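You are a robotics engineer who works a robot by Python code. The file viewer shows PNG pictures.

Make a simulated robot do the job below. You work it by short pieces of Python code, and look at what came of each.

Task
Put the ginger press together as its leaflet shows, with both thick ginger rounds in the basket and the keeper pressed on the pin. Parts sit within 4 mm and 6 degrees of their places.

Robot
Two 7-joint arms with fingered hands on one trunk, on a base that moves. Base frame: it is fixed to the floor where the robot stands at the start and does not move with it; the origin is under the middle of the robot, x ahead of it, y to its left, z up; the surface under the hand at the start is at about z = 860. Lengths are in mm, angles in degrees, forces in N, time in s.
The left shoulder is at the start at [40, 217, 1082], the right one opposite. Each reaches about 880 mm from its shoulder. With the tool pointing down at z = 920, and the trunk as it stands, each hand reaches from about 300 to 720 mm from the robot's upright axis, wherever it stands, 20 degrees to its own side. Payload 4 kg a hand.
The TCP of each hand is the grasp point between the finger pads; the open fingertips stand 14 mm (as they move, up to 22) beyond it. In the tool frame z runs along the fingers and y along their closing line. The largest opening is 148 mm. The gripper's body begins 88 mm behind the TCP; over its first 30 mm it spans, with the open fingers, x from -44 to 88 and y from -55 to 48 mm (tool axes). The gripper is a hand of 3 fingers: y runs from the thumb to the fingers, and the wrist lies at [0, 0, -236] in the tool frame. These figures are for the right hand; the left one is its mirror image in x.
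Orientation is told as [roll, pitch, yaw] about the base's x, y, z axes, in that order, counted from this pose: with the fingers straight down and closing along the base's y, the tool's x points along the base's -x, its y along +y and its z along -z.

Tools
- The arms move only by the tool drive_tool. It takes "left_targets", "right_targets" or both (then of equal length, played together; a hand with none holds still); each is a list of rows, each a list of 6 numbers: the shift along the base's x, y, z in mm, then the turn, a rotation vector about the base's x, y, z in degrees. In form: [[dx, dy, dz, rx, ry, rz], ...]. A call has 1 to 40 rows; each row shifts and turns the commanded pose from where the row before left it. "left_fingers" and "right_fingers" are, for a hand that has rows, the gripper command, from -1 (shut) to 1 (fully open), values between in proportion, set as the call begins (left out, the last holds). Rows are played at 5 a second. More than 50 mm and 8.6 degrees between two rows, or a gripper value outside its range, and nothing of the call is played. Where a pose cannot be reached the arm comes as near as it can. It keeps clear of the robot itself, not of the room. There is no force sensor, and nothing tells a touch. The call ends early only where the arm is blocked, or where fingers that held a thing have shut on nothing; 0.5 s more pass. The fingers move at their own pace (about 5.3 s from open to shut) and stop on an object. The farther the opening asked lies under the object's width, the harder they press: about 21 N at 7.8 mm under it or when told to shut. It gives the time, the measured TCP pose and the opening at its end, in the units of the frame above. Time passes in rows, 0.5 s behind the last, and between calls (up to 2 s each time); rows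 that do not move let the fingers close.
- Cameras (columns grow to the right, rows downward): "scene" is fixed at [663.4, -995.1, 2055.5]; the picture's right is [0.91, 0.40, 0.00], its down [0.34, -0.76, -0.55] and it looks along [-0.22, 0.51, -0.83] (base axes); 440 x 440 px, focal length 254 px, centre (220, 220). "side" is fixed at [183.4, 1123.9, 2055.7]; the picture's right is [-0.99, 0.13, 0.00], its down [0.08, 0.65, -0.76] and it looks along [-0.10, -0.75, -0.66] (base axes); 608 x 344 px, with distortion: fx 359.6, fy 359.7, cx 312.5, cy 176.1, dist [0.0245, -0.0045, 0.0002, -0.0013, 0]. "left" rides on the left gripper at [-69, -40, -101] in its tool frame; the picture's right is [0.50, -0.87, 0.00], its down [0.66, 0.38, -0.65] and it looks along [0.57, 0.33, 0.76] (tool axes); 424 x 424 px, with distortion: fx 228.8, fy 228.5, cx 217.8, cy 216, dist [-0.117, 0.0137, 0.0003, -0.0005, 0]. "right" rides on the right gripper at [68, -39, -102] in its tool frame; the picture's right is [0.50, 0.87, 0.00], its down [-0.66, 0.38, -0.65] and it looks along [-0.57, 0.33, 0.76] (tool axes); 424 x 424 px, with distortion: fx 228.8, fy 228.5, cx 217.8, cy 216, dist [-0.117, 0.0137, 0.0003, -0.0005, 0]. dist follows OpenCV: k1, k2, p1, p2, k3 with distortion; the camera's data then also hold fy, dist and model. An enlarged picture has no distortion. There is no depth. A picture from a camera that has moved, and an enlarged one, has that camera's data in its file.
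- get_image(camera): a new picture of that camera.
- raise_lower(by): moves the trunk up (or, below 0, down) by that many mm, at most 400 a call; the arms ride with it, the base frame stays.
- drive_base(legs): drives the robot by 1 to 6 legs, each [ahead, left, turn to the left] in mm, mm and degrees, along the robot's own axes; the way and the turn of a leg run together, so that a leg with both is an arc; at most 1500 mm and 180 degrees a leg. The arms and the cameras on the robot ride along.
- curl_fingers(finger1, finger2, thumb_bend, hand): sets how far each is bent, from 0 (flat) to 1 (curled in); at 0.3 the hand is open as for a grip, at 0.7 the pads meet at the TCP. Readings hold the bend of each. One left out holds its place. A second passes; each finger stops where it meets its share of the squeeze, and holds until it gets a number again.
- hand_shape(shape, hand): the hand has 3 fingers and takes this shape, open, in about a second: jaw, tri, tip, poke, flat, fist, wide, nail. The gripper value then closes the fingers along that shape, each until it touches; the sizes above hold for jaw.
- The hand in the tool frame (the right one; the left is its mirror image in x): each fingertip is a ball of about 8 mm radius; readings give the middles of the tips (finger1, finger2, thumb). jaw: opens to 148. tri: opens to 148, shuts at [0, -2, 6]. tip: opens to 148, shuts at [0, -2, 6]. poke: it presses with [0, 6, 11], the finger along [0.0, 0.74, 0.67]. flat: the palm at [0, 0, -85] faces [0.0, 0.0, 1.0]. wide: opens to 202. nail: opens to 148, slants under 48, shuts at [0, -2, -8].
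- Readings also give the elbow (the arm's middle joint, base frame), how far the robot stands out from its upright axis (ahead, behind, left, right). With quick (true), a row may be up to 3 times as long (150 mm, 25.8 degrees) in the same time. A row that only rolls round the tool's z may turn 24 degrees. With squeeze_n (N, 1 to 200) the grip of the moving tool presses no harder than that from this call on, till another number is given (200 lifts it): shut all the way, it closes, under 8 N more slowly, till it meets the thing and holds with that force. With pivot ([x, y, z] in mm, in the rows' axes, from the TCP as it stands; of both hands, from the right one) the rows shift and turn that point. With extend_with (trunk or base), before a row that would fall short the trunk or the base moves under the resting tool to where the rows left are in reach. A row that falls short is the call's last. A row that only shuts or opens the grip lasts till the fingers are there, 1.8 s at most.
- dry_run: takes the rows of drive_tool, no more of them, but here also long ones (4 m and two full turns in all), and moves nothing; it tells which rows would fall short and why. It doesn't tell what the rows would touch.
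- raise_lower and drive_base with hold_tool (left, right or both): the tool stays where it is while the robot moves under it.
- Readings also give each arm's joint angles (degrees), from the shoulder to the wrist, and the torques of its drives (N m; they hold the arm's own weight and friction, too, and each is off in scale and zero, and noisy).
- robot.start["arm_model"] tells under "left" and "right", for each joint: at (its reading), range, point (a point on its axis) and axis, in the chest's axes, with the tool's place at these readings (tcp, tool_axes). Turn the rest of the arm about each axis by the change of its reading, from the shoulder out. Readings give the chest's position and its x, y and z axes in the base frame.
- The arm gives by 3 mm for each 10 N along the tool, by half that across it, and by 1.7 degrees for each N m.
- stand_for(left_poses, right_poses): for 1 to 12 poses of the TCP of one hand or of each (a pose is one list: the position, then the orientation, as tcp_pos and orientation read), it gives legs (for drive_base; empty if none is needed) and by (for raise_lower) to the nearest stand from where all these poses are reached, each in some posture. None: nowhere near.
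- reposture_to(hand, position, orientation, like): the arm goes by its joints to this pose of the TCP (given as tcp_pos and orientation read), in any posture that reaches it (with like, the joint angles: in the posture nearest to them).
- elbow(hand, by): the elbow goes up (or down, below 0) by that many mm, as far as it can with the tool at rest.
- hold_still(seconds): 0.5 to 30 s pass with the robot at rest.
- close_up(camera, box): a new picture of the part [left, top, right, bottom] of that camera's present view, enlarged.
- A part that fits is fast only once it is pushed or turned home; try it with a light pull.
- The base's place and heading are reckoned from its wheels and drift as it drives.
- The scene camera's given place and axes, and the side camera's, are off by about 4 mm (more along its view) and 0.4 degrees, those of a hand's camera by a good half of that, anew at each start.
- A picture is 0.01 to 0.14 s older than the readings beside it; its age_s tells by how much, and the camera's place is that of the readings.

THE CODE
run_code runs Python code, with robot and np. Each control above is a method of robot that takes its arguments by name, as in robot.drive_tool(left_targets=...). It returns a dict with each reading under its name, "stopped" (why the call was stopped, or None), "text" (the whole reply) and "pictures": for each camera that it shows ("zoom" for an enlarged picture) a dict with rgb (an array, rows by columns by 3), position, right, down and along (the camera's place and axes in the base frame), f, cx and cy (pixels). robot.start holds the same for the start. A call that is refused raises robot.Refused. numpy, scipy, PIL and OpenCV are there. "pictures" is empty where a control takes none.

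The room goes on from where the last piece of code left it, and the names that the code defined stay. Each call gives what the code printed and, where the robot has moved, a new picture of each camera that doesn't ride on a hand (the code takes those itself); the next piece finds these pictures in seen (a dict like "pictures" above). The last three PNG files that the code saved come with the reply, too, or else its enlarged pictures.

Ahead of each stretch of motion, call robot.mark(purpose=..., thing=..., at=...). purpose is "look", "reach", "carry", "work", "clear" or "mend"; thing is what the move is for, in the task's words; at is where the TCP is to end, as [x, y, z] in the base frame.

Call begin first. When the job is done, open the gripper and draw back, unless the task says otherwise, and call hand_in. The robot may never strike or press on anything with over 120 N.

Request:
begin()

```text
The code runs in /workdir/runs/start0.
time_s: 0.0
left_tcp_pos: [505.8, -23.9, 1120.3]
left_orientation: [0.0, 0.1, -0.1]
left_gripper_width: 147.9
left_shape: jaw
left_bend: [0.3, 0.3, 0.3]
left_fingertips: [[-70.6, 40.9, 5.9], [71.4, 40.9, 6.3], [0.0, -82.7, 5.8]]
left_joint angles: [125.7, 1.4, -99.8, 60.0, -98.9, 125.2, -75.2]
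left_joint torques: [24.37, 2.08, 3.22, -1.55, 0.13, 0.03, 0.02]
left_elbow: [340.1, 194.7, 1292.0]
right_tcp_pos: [362.3, -412.2, 1167.5]
right_orientation: [0.1, 0.0, -0.2]
right_gripper_width: 148.1
right_shape: jaw
right_bend: [0.3, 0.3, 0.3]
right_fingertips: [[71.0, 41.1, 6.2], [-71.8, 40.9, 5.3], [-0.3, -81.6, 5.6]]
right_joint angles: [-3.6, 137.3, 17.0, 92.5, -81.9, 118.0, 64.5]
right_joint torques: [7.34, 11.07, 4.9, -3.79, -0.06, 0.1, -0.04]
right_elbow: [87.1, -458.2, 1352.9]
trunk travel left (down, up): [-252.0, 254.0]
robot x, y, heading: [-2.4, 0.8, 0.0]
stands out: [600.0, 276.0, 276.0, 536.0]
chest position: [5.2, -2.1, 1081.7]
chest axes: [[1.0, 0.0, -0.0038], [0.0, 1.0, 0.0018], [0.0038, -0.0018, 1.0]]
at 0 s; pictures: scene, side
```

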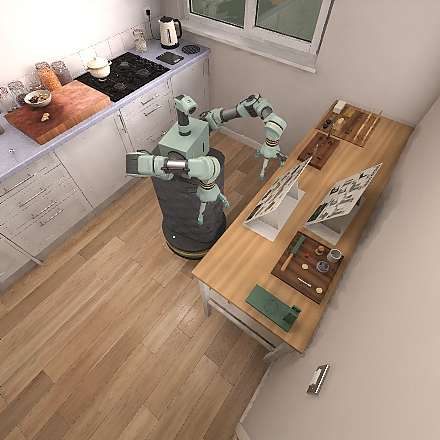

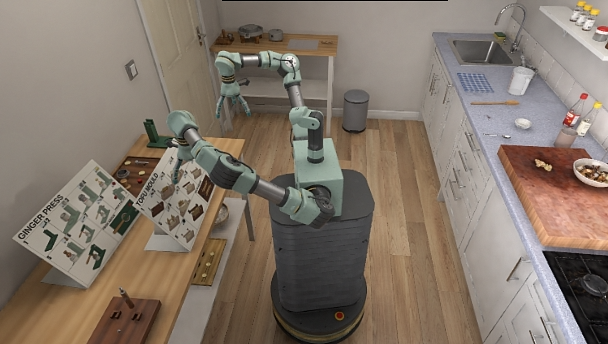

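```python
from PIL import Image
import json
def save(p,name,scale=1):
    im=Image.fromarray(np.asarray(p['rgb']).astype('uint8'))
    if scale!=1: im=im.resize((int(im.width*scale),int(im.height*scale)),Image.LANCZOS)
    im.save(name)
print({k:(v if k not in('pictures','text') else None) for k,v in robot.start.items()})
z1=robot.close_up(camera='side',box=[10,155,145,290])['pictures']['zoom']
z2=robot.close_up(camera='scene',box=[240,225,350,335])['pictures']['zoom']
z3=robot.close_up(camera='scene',box=[295,150,395,250])['pictures']['zoom']
for i,z in enumerate([z1,z2,z3]):
    print({k:(v if k!='rgb' else v.shape) for k,v in z.items()})
    save(z,f'z{i}.png')
```

```text
{'stopped': None, 'text': None, 'time_s': 0.0, 'left_tcp_pos': [505.8, -23.9, 1120.3], 'left_orientation': [0.0, 0.1, -0.1], 'left_gripper_width': 147.9, 'left_shape': 'jaw', 'left_bend': [0.3, 0.3, 0.3], 'left_fingertips': [[-70.6, 40.9, 5.9], [71.4, 40.9, 6.3], [0.0, -82.7, 5.8]], 'left_joint angles': [125.7, 1.4, -99.8, 60.0, -98.9, 125.2, -75.2], 'left_joint torques': [24.37, 2.08, 3.22, -1.55, 0.13, 0.03, 0.02], 'left_elbow': [340.1, 194.7, 1292.0], 'right_tcp_pos': [362.3, -412.2, 1167.5], 'right_orientation': [0.1, 0.0, -0.2], 'right_gripper_width': 148.1, 'right_shape': 'jaw', 'right_bend': [0.3, 0.3, 0.3], 'right_fingertips': [[71.0, 41.1, 6.2], [-71.8, 40.9, 5.3], [-0.3, -81.6, 5.6]], 'right_joint angles': [-3.6, 137.3, 17.0, 92.5, -81.9, 118.0, 64.5], 'right_joint torques': [7.34, 11.07, 4.9, -3.79, -0.06, 0.1, -0.04], 'right_elbow': [87.1, -458.2, 1352.9], 'trunk travel left (down, up)': [-252.0, 254.0], 'robot x, y, heading': [-2.4, 0.8, 0.0], 'stands out': [600.0, 276.0, 276.0, 536.0], 'chest position': [5.2, -2.1, 1081.7], 'chest axes': [[1.0, 0.0, -0.0038], [0.0, 1.0, 0.0018], [0.0038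, -0.0018, 1.0]], 'pictures': None, 'arm_model': {'left': {'at': [125.68, 1.44, -99.79, 60.04, -98.87, 125.19, -75.16], 'range': [[-66.0, 170.0], [-23.0, 147.0], [-147.0, 147.0], [2.0, 144.0], [-164.0, 164.0], [-164.0, 164.0], [-172.0, 172.0]], 'point': [[35.9, 148.4, 0.7], [35.9, 218.5, 0.6], [124.7, 221.4, 64.8], [335.3, 198.5, 211.0], [399.8, 139.2, 244.7], [495.8, -19.5, 280.1], [496.1, -19.7, 225.1]], 'axis': [[0.0, -1.0, 0.0018], [-0.5863, 0.0015, 0.8101], [-0.8098, -0.0263, -0.5861], [0.5743, 0.1685, -0.8011], [-0.5082, 0.8406, -0.1875], [0.2183, 0.8384, 0.4994], [-0.0066, 0.0026, 1.0]], 'slides': [False, False, False, False, False, False, False], 'tcp': [497.3, -20.2, 44.5], 'tool_axes': [[-1.0, -0.0002, -0.0066], [-0.0002, 1.0, -0.0026], [0.0066, -0.0026, -1.0]]}, 'right': {'at': [-3.64, 137.27, 17.03, 92.46, -81.94, 118.04, 64.5], 'range': [[-66.0, 170.0], [-23.0, 147.0], [-147.0, 147.0], [2.0, 144.0], [-164.0, 164.0], [-164.0, 164.0], [-172.0, 172.0]], 'point': [[35.9, -144.5, 1.2], [35.9, -214.6, 1.3], [40.7, -288.8, 81.8], [81.0, -455.5, 273.8], [169.2, -453.8, 305.8], [351.2, -407.7, 326.4], [351.7, -407.8, 271.4]], 'axis': [[0.0, -1.0, 0.0018], [-0.9982, 0.0001, 0.0597], [0.0439, -0.6772, 0.7345], [-0.2536, 0.7036, 0.6638], [0.9635, 0.2442, 0.1092], [0.378, 0.7797, -0.4992], [0.0077, -0.0024, -1.0]], 'slides': [False, False, False, False, False, False, False], 'tcp': [353.0, -408.2, 90.7], 'tool_axes': [[-1.0, 0.0018, -0.0077], [0.0018, 1.0, -0.0024], [0.0077, -0.0024, -1.0]]}}}
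{'position': array([ 183.4, 1123.9, 2055.7]), 'right': array([-0.9919,  0.1267,  0.    ]), 'down': array([ 0.083 ,  0.6503, -0.7551]), 'along': array([-0.0956, -0.749 , -0.6556]), 'f': 928.6, 'cx': 793.9, 'cy': 54.0, 'age_s': 0.135, 'rgb': (346, 608, 3)}
{'position': array([ 663.4, -995.1, 2055.5]), 'right': array([0.9149, 0.4036, 0.    ]), 'down': array([ 0.3363, -0.7623, -0.553 ]), 'along': array([-0.2232,  0.5059, -0.8332]), 'f': 1015.9, 'cx': -80.0, 'cy': -20.0, 'age_s': 0.119, 'rgb': (440, 440, 3)}
{'position': array([ 663.4, -995.1, 2055.5]), 'right': array([0.9149, 0.4036, 0.    ]), 'down': array([ 0.3363, -0.7623, -0.553 ]), 'along': array([-0.2232,  0.5059, -0.8332]), 'f': 1117.5, 'cx': -330.0, 'cy': 308.0, 'age_s': 0.119, 'rgb': (440, 440, 3)}
at 0 s; pictures: z0.png, z1.png, z2.png
```

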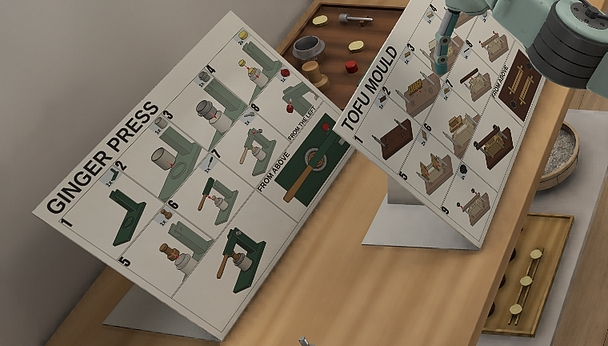

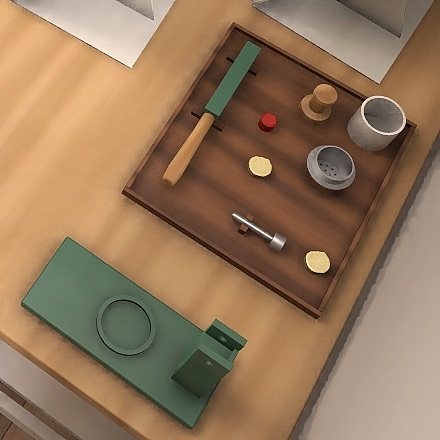

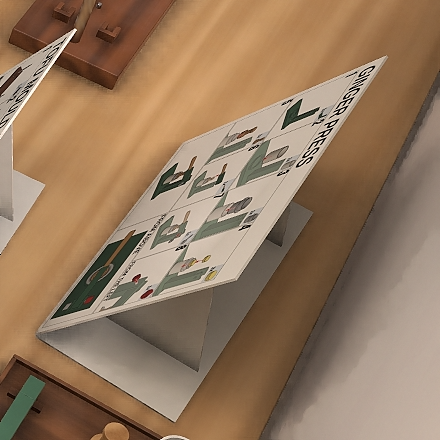

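```python
import cv2
def cu(cam,box):
    return robot.close_up(camera=cam,box=box)['pictures']['zoom']
def ray(p,u,v):
    d=p['along']+p['right']*(u-p['cx'])/p['f']+p['down']*(v-p['cy'])/p.get('fy',p['f'])
    return np.array(p['position']),d/np.linalg.norm(d)
def onz(p,u,v,z):
    o,d=ray(p,u,v); return o+d*(z-o[2])/d[2]
def proj(p,X):
    X=np.asarray(X,float)-p['position']
    z=X@p['along']
    return np.stack([p['cx']+p['f']*(X@p['right'])/z,p['cy']+p['f']*(X@p['down'])/z],-1)
a=cu('side',[10,185,110,241]); b=cu('side',[50,160,150,216]); c=cu('side',[30,220,130,276])
for i,z in enumerate([a,b,c]):
    print({k:(v if k!='rgb' else v.shape) for k,v in z.items()})
    save(z,f'z{i}.png',2)
```

```text
{'position': array([ 183.4, 1123.9, 2055.7]), 'right': array([-0.9919,  0.1267,  0.    ]), 'down': array([ 0.083 ,  0.6503, -0.7551]), 'along': array([-0.0956, -0.749 , -0.6556]), 'f': 2239.1, 'cx': 1853.0, 'cy': -54.5, 'age_s': 0.135, 'rgb': (346, 608, 3)}
{'position': array([ 183.4, 1123.9, 2055.7]), 'right': array([-0.9919,  0.1267,  0.    ]), 'down': array([ 0.083 ,  0.6503, -0.7551]), 'along': array([-0.0956, -0.749 , -0.6556]), 'f': 2232.6, 'cx': 1608.2, 'cy': 99.3, 'age_s': 0.135, 'rgb': (346, 608, 3)}
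{'position': array([ 183.4, 1123.9, 2055.7]), 'right': array([-0.9919,  0.1267,  0.    ]), 'down': array([ 0.083 ,  0.6503, -0.7551]), 'along': array([-0.0956, -0.749 , -0.6556]), 'f': 2229.4, 'cx': 1725.4, 'cy': -267.9, 'age_s': 0.135, 'rgb': (346, 608, 3)}
at 0 s; pictures: z0.png, z1.png, z2.png
```

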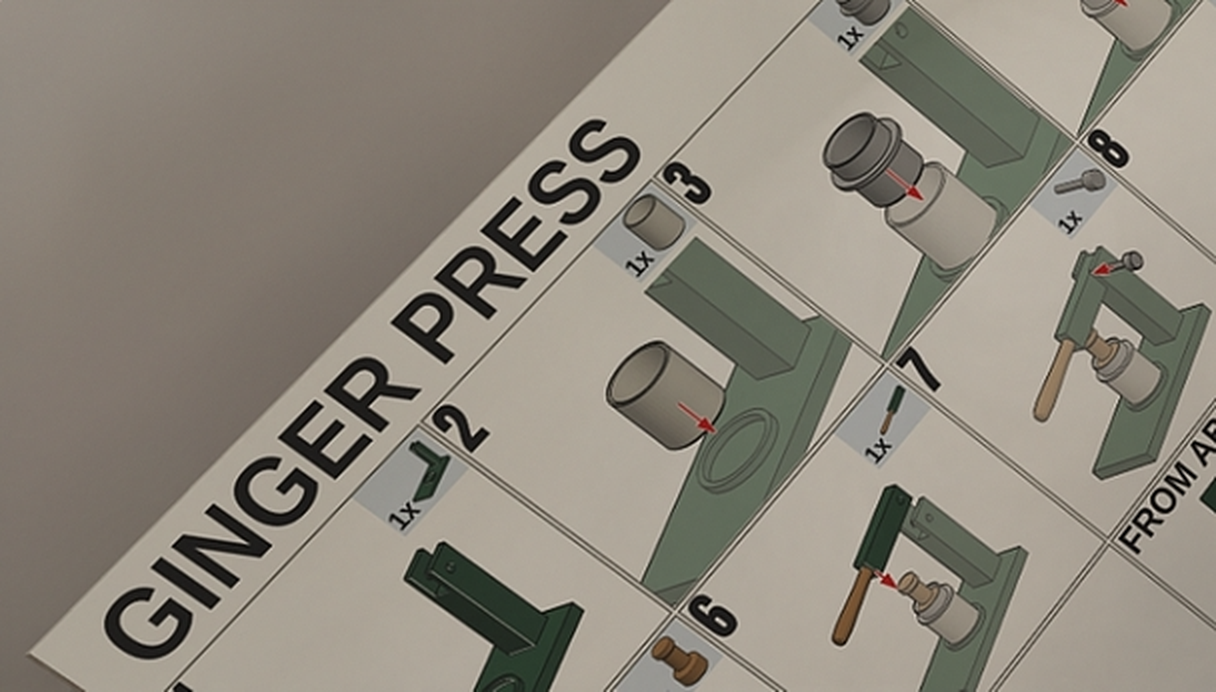

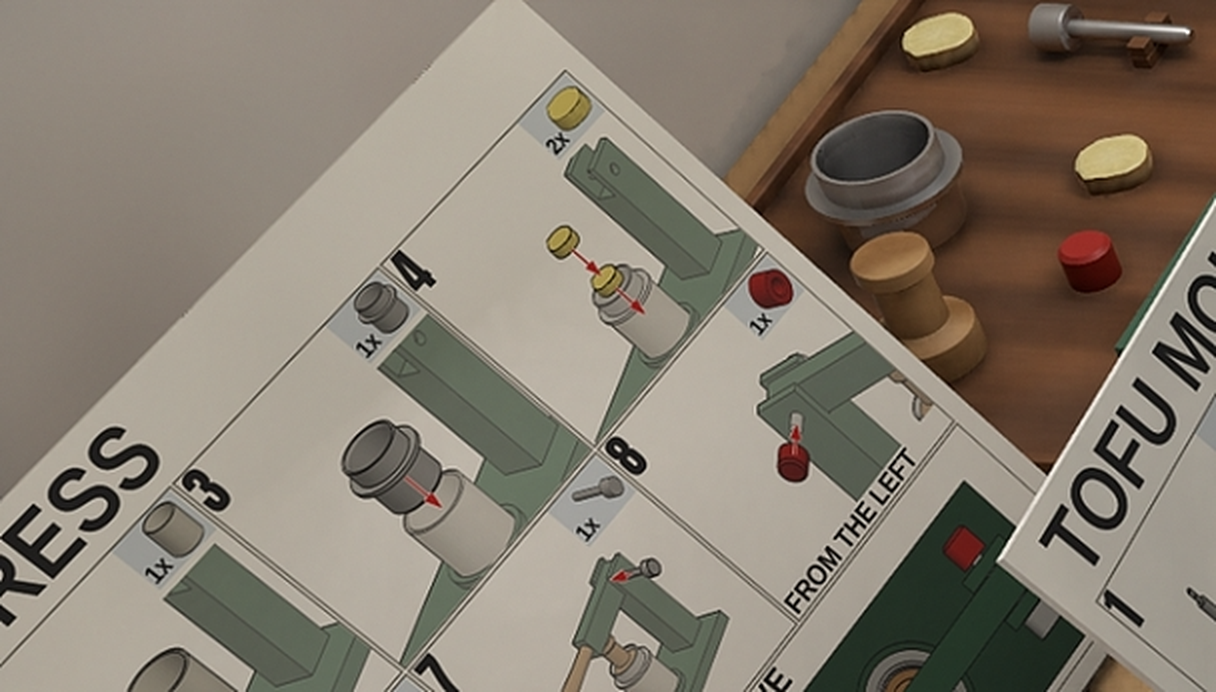

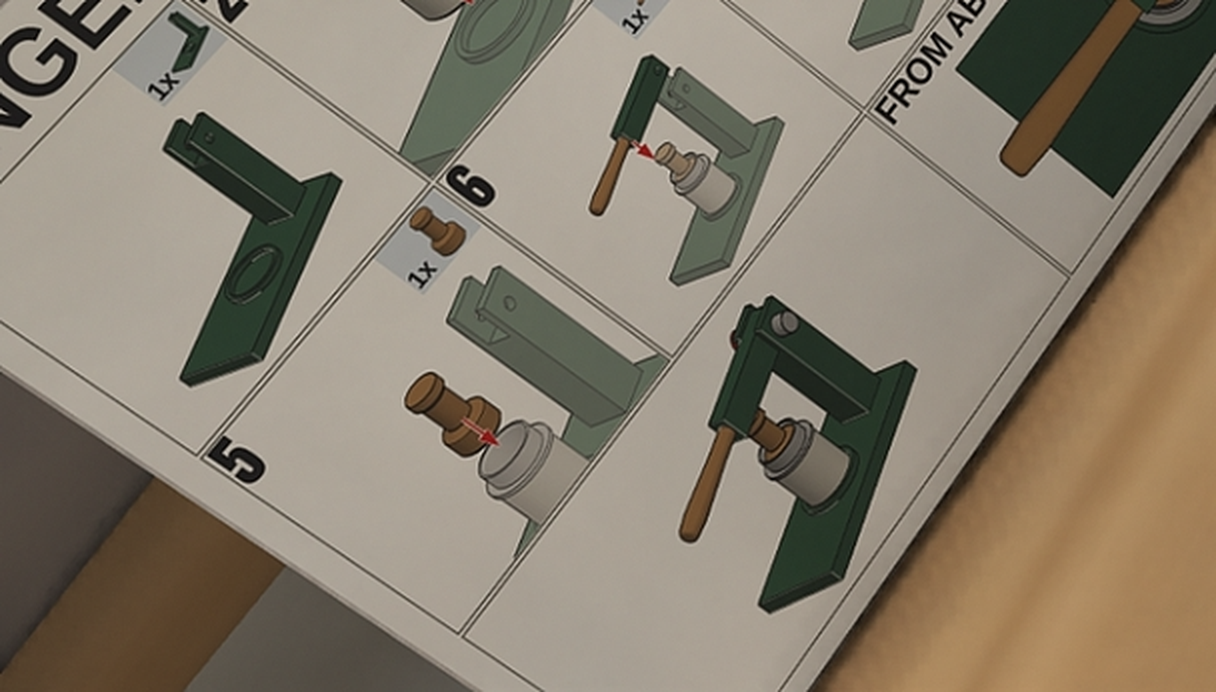

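```python
def mosaic(cam,box,tile=None,S=6):
    # returns an undistorted virtual picture of the box at S times
    W,H={'side':(608,344),'scene':(440,440),'left':(424,424),'right':(424,424)}[cam]
    f0,cx0,cy0={'side':(359.6,312.5,176.1),'scene':(254,220,220),'left':(228.8,217.8,216),'right':(228.8,217.8,216)}[cam]
    tw,th=W/6,H/6
    l,t,r,b=box
    nx=max(1,int(np.ceil((r-l-tw)/(tw*0.85)))+1); ny=max(1,int(np.ceil((b-t-th)/(th*0.85)))+1)
    xs=np.linspace(l,r-tw,nx) if nx>1 else [(l+r-tw)/2]
    ys=np.linspace(t,b-th,ny) if ny>1 else [(t+b-th)/2]
    out=np.zeros((int((b-t)*S),int((r-l)*S),3),np.float32); wt=np.zeros(out.shape[:2],np.float32)
    F=f0*S; CX=(cx0-l)*S; CY=(cy0-t)*S
    for y in ys:
        for x in xs:
            x=min(max(x,0),W-tw); y=min(max(y,0),H-th)
            z=cu(cam,[float(x),float(y),float(x+tw),float(y+th)])
            s=F/z['f']
            M=np.array([[s,0,CX-s*z['cx']+0.5*(s-1)],[0,s,CY-s*z['cy']+0.5*(s-1)]])
            im=np.asarray(z['rgb'],np.float32)
            w=np.ones(im.shape[:2],np.float32); w[[0,-1],:]=0; w[:,[0,-1]]=0
            w=cv2.distanceTransform(w.astype('uint8'),cv2.DIST_L1,3)
            out+=cv2.warpAffine(im*w[...,None],M,(out.shape[1],out.shape[0]),flags=cv2.INTER_LINEAR)
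            wt+=cv2.warpAffine(w,M,(out.shape[1],out.shape[0]),flags=cv2.INTER_LINEAR)
    p={k:z[k] for k in('position','right','down','along')}
    p.update(f=F,cx=CX,cy=CY,rgb=np.clip(out/np.maximum(wt,1e-6)[...,None],0,255).astype('uint8'))
    return p
L=mosaic('side',[8,155,148,293])
save(L,'leaf.png')
S1=mosaic('scene',[240,225,350,335])
save(S1,'S1.png',2)
D1=mosaic('side',[100,110,200,200])
save(D1,'D1.png',2)
```

```text
at 0 s; pictures: leaf.png, S1.png, D1.png
```

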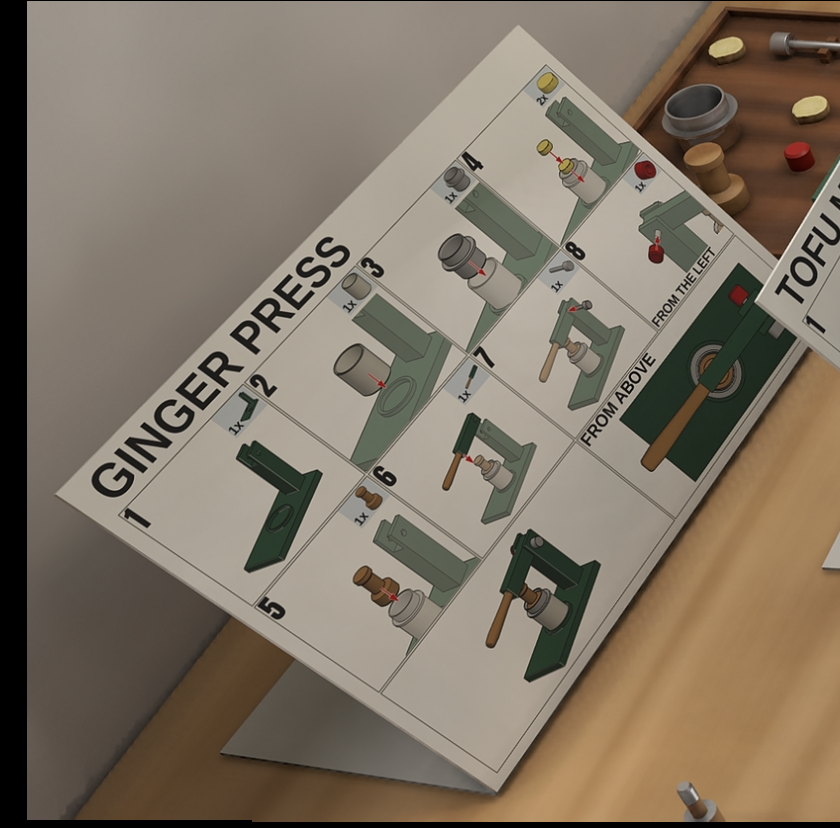

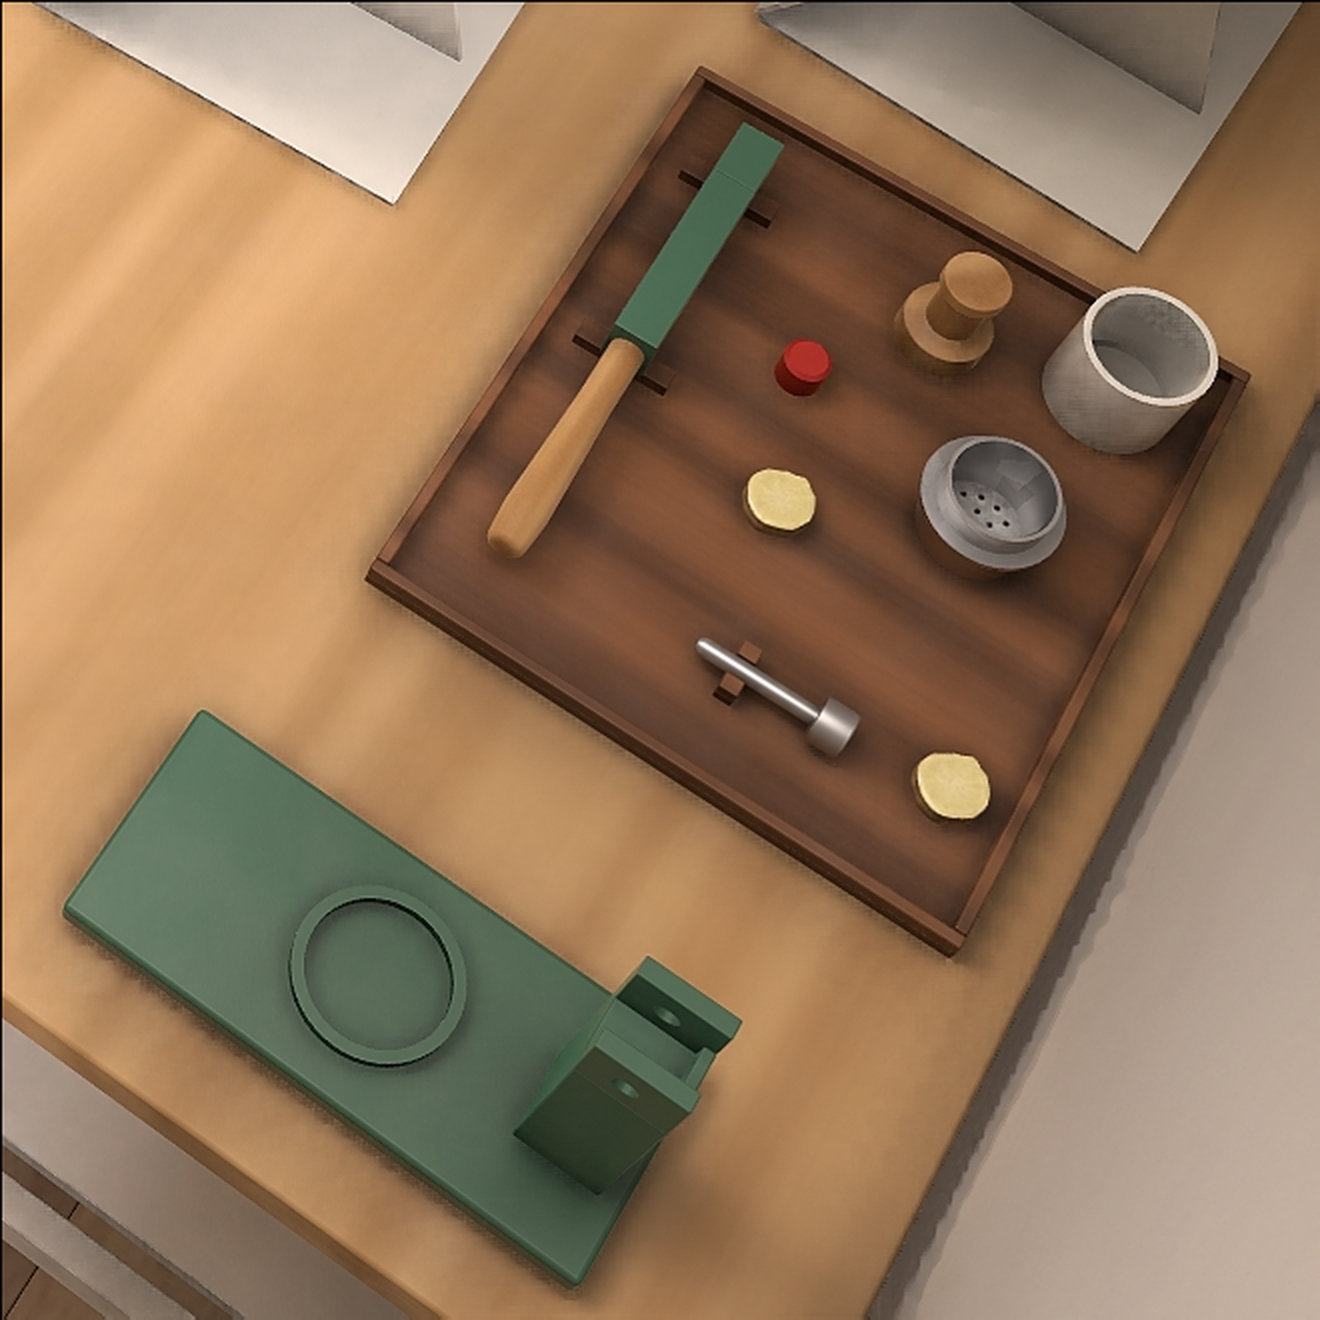

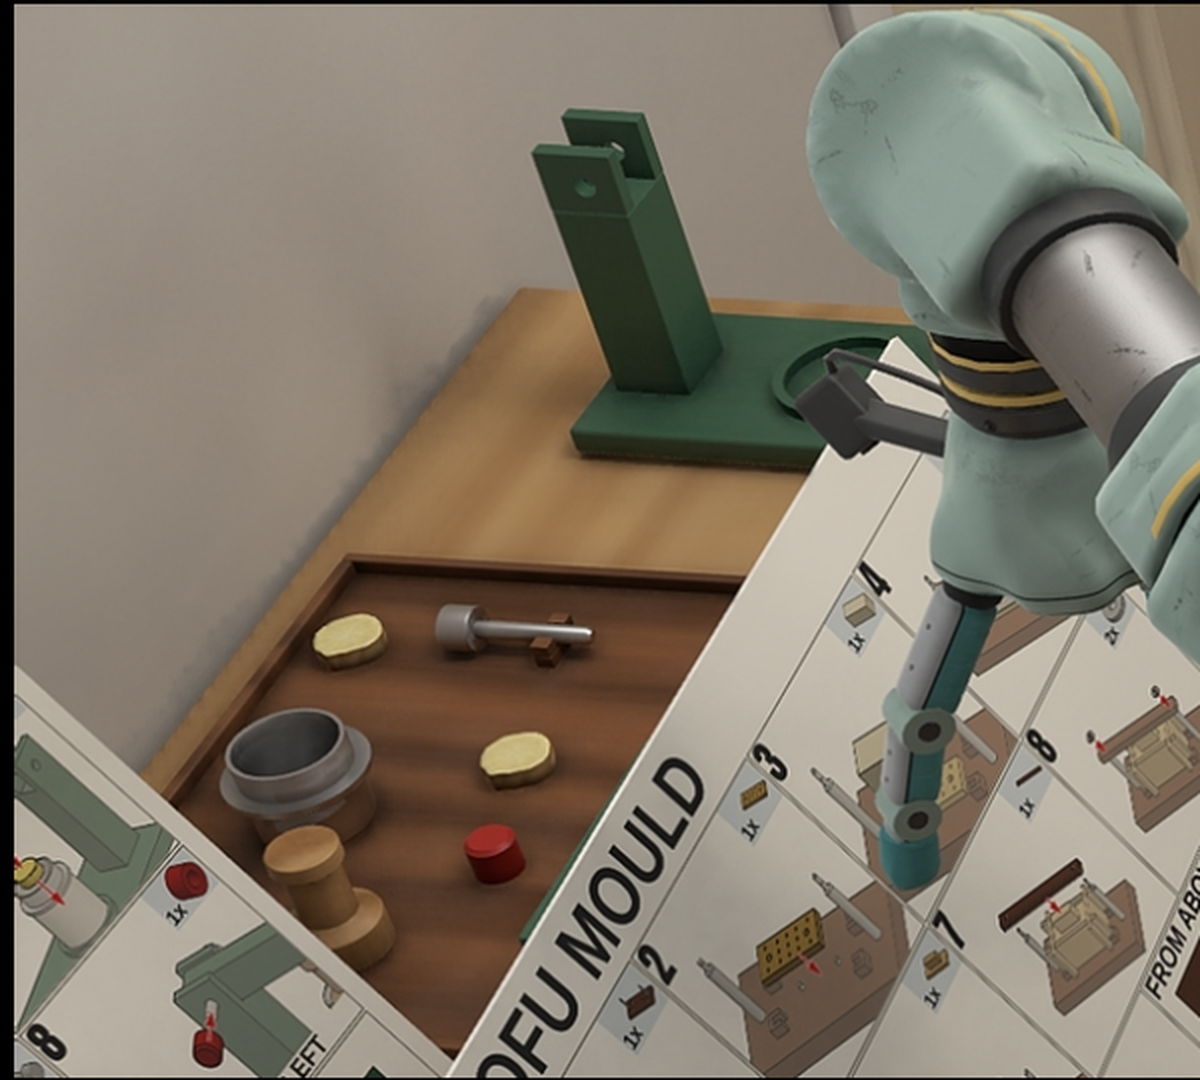

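```python
src=np.float32([[119,516],[546,65],[735,235],[381,692]])
dst=np.float32([[50,50],[1650,50],[1650,850],[50,850]])
Hm=cv2.getPerspectiveTransform(src,dst)
Image.fromarray(cv2.warpPerspective(L['rgb'],Hm,(1700,1300),flags=cv2.INTER_CUBIC)).save('leafr.png')
def tri(*obs):
    A=np.zeros((3,3));b=np.zeros(3);R=[]
    for p,u,v in obs:
        o,d=ray(p,u,v);M=np.eye(3)-np.outer(d,d);A+=M;b+=M@o;R.append((o,M))
    X=np.linalg.solve(A,b)
    return X.round(1),[round(float(np.linalg.norm(M@(X-o))),1) for o,M in R]
pairs={'keeper top':((807,359),(493,840)),'ginger1':((781,498),(516,753)),'ginger2':((953,785),(349,635)),
'plunger top':((977,281),(303,848)),'basket top':((1006,488),(283,742)),'pin tip':((698,643),(593,635)),
'tray corner':((962,946),(347,553)),'fork L back':((742,1022),(532,153)),'fork L front':((648,957),(613,156)),'fork R front':((595,1046),(644,112)),'fork R back':((691,1114),(566,108)),
}
for k,(a,b) in pairs.items(): print(k,tri((S1,a[0]/2,a[1]/2),(D1,b[0]/2,b[1]/2)))
```

```text
keeper top (array([ 846.4, -295.6,  880.8]), [5.7, 5.7])
ginger1 (array([ 852.5, -359.1,  874.7]), [6.2, 6.2])
ginger2 (array([ 942.8, -450.9,  874. ]), [6.2, 6.2])
plunger top (array([ 897.7, -253.7,  918.9]), [6.1, 6.1])
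basket top (array([ 929.6, -335.8,  908.2]), [6.3, 6.3])
pin tip (array([ 836.4, -435.3,  876.1]), [6.3, 6.3])
tray corner (array([ 958.8, -511.9,  873.7]), [6.2, 6.2])
fork L back (array([ 863.8, -621.1, 1006.6]), [5.9, 5.9])
fork L front (array([ 828.4, -613.4, 1007.2]), [4.8, 4.8])
fork R front (array([ 820.7, -648.9, 1007.5]), [5.9, 5.9])
fork R back (array([ 855.9, -657. , 1007.2]), [6.5, 6.5])
at 0 s; pictures: leafr.png
```

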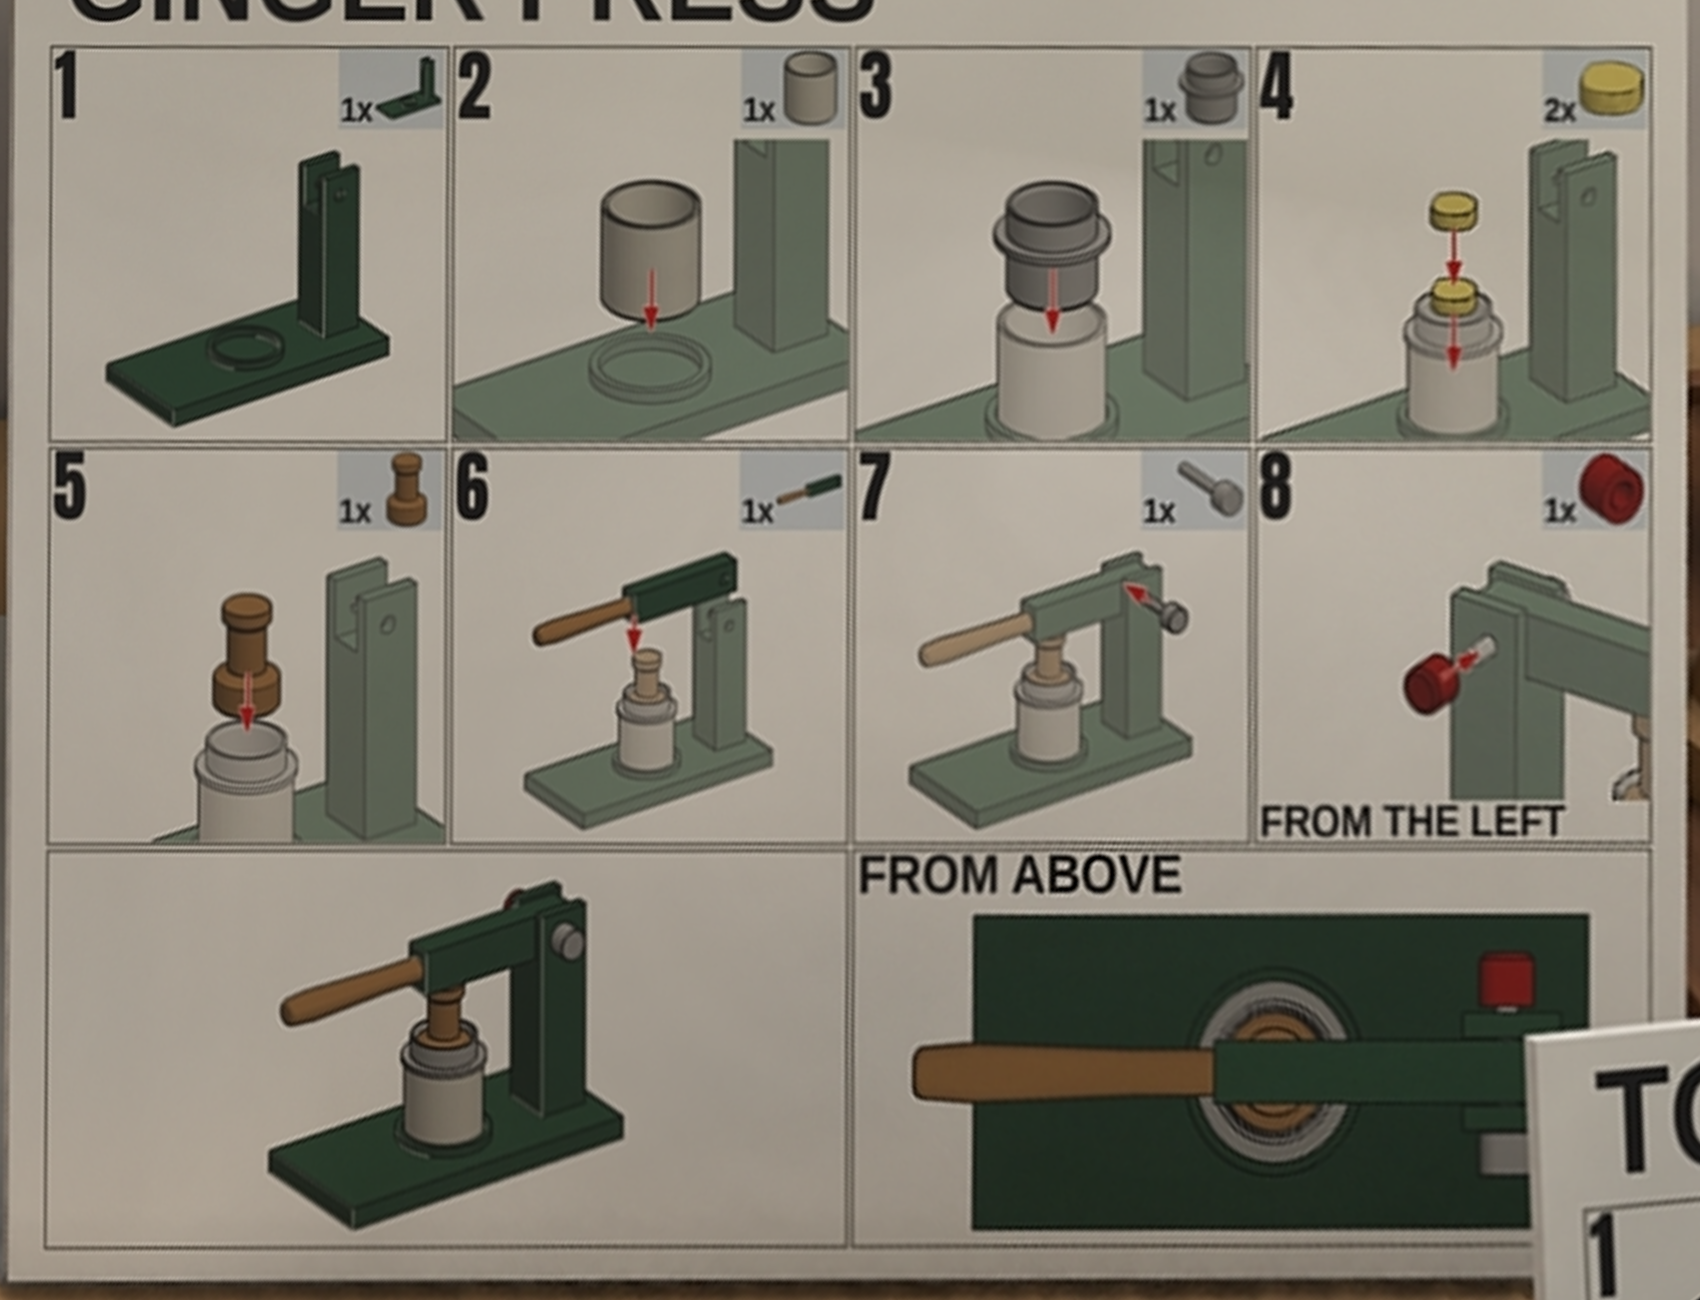

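```python
S0=mosaic('scene',[180,85,425,370],S=4)
def topview(p,z,x0,x1,y0,y1,s=1.0,grid=100):
    # picture: up = +x, right = -y
    H=int((x1-x0)*s);W=int((y1-y0)*s)
    xx=x1-(np.arange(H))/s; yy=y1-(np.arange(W))/s
    X=np.stack(np.broadcast_arrays(xx[:,None],yy[None,:],np.full((1,1),float(z))),-1)
    uv=proj(p,X).astype('float32')
    im=cv2.remap(np.asarray(p['rgb']).astype('uint8'),uv[...,0],uv[...,1],cv2.INTER_CUBIC)
    ov=im.copy()
    for x in range(int(np.ceil(x0/grid))*grid,int(x1),grid):
        r=int(round((x1-x)*s)); cv2.line(ov,(0,r),(W,r),(0,255,255),1); cv2.putText(im,str(x),(2,r-2),0,0.45,(0,0,255),1); cv2.putText(ov,str(x),(2,r-2),0,0.45,(0,0,255),1)
    for y in range(int(np.ceil(y0/grid))*grid,int(y1),grid):
        c=int(round((y1-y)*s)); cv2.line(ov,(c,0),(c,H),(0,255,255),1); cv2.putText(im,str(y),(c+2,12),0,0.45,(0,0,255),1); cv2.putText(ov,str(y),(c+2,12),0,0.45,(0,0,255),1)
    return {'rgb':cv2.addWeighted(im,0.7,ov,0.3,0)}
save(topview(S0,860,300,1150,-850,500,1.0),'top.png')
save(topview(S1,870,600,1020,-740,-180,2.5,50),'top2.png')
import time
```

```text
at 0 s; pictures: top.png, top2.png
```

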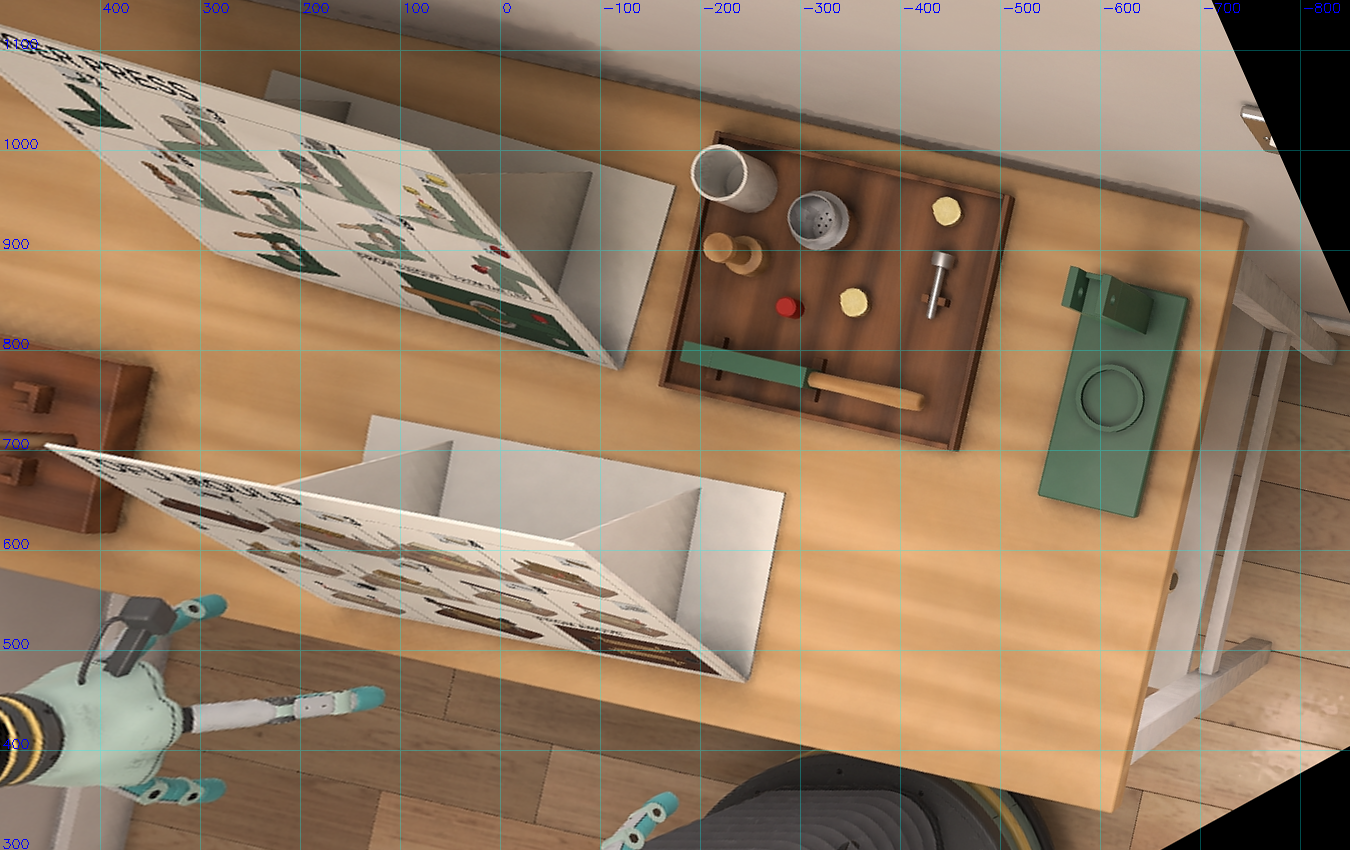

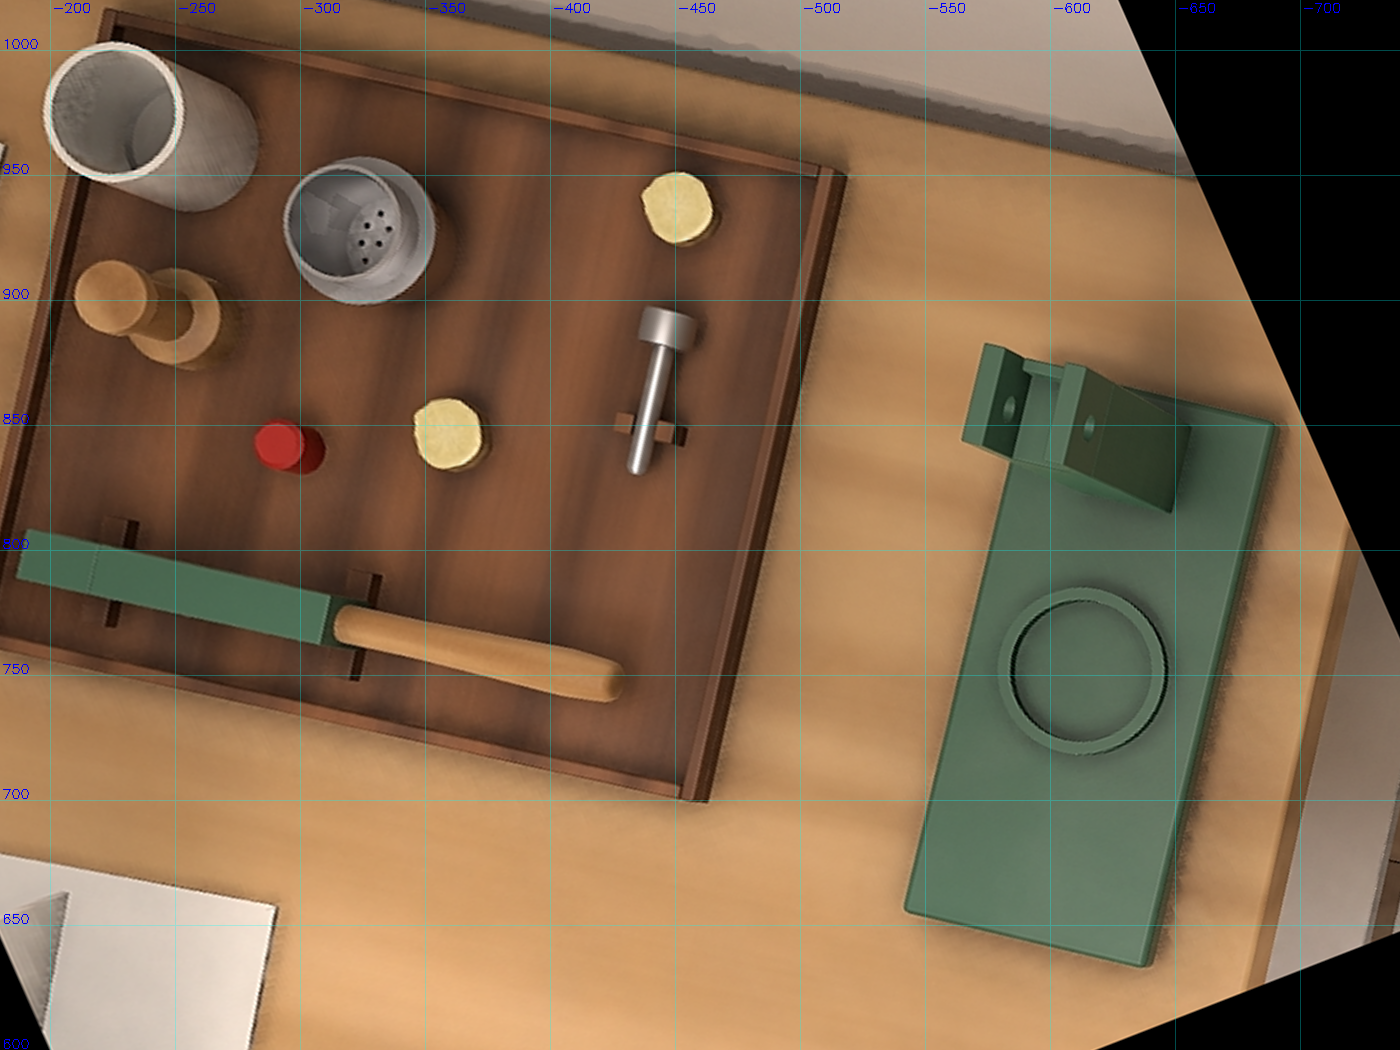

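```python
r=robot.get_image(camera='right'); pr=r['pictures']['right']; print({k:v for k,v in pr.items() if k!='rgb'})
l=robot.get_image(camera='left'); pl=l['pictures']['left']
Image.fromarray(np.hstack([pl['rgb'],pr['rgb']])).resize((1696,848),Image.LANCZOS).save('h.png')
save(mosaic('side',[195,35,335,135]),'a.png',1.6)
save(mosaic('scene',[120,85,300,265]),'b.png',1.2)
print(r['text'])
for hand in('left','right'):
  for yaw in(0,90,-90):
    P=[[962,-258,915,0,0,yaw],[936,-452,875,0,0,yaw],[751,-615,930,0,0,yaw],[751,-615,1030,0,0,yaw]]
    try:
        s=robot.stand_for(**{hand+'_poses':P}); print(hand,yaw,s['text'])
    except Exception as e: print(e)
d=robot.dry_run(right_targets=[[200,0,-100,0,0,0]]); print(d)
```

```text
{'position': array([ 292.3, -453. , 1269.3]), 'right': array([-5.004e-01,  8.658e-01,  7.000e-04]), 'down': array([0.655 , 0.3781, 0.6542]), 'along': array([ 0.5662,  0.3278, -0.7564]), 'f': 228.8, 'cx': 217.8, 'cy': 216.0, 'fy': 228.5, 'dist': array([-0.117 ,  0.0137,  0.0003, -0.0005,  0.    ]), 'model': 'radial', 'age_s': 0.129}
taken
left 0 legs: [[225.0, -225.0, 0.0], [0.0, 0.0, -90.0]]
by: 0.0
left 90 legs: [[225.0, -225.0, 0.0], [0.0, 0.0, -90.0]]
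by: 0.0
left -90 legs: [[225.0, -225.0, 0.0], [0.0, 0.0, -90.0]]
by: 0.0
right 0 legs: [[225.0, -225.0, 0.0], [0.0, 0.0, 60.0]]
by: 0.0
right 90 legs: [[225.0, -225.0, 0.0], [0.0, 0.0, 60.0]]
by: 0.0
right -90 legs: [[225.0, -225.0, 0.0], [0.0, 0.0, 60.0]]
by: 0.0
{'stopped': None, 'text': 'every row is in reach\nright fingertips at the last pose, as now bent (base frame): [[490.0, -370.0, 1063.0], [632.0, -370.0, 1063.0], [560.0, -493.0, 1063.0]]', 'every row is in reach': '', 'right fingertips at the last pose, as now bent (base frame)': [[490.0, -370.0, 1063.0], [632.0, -370.0, 1063.0], [560.0, -493.0, 1063.0]], 'pictures': {}}
at 0 s; pictures: scene, side, h.png, a.png, b.png
```

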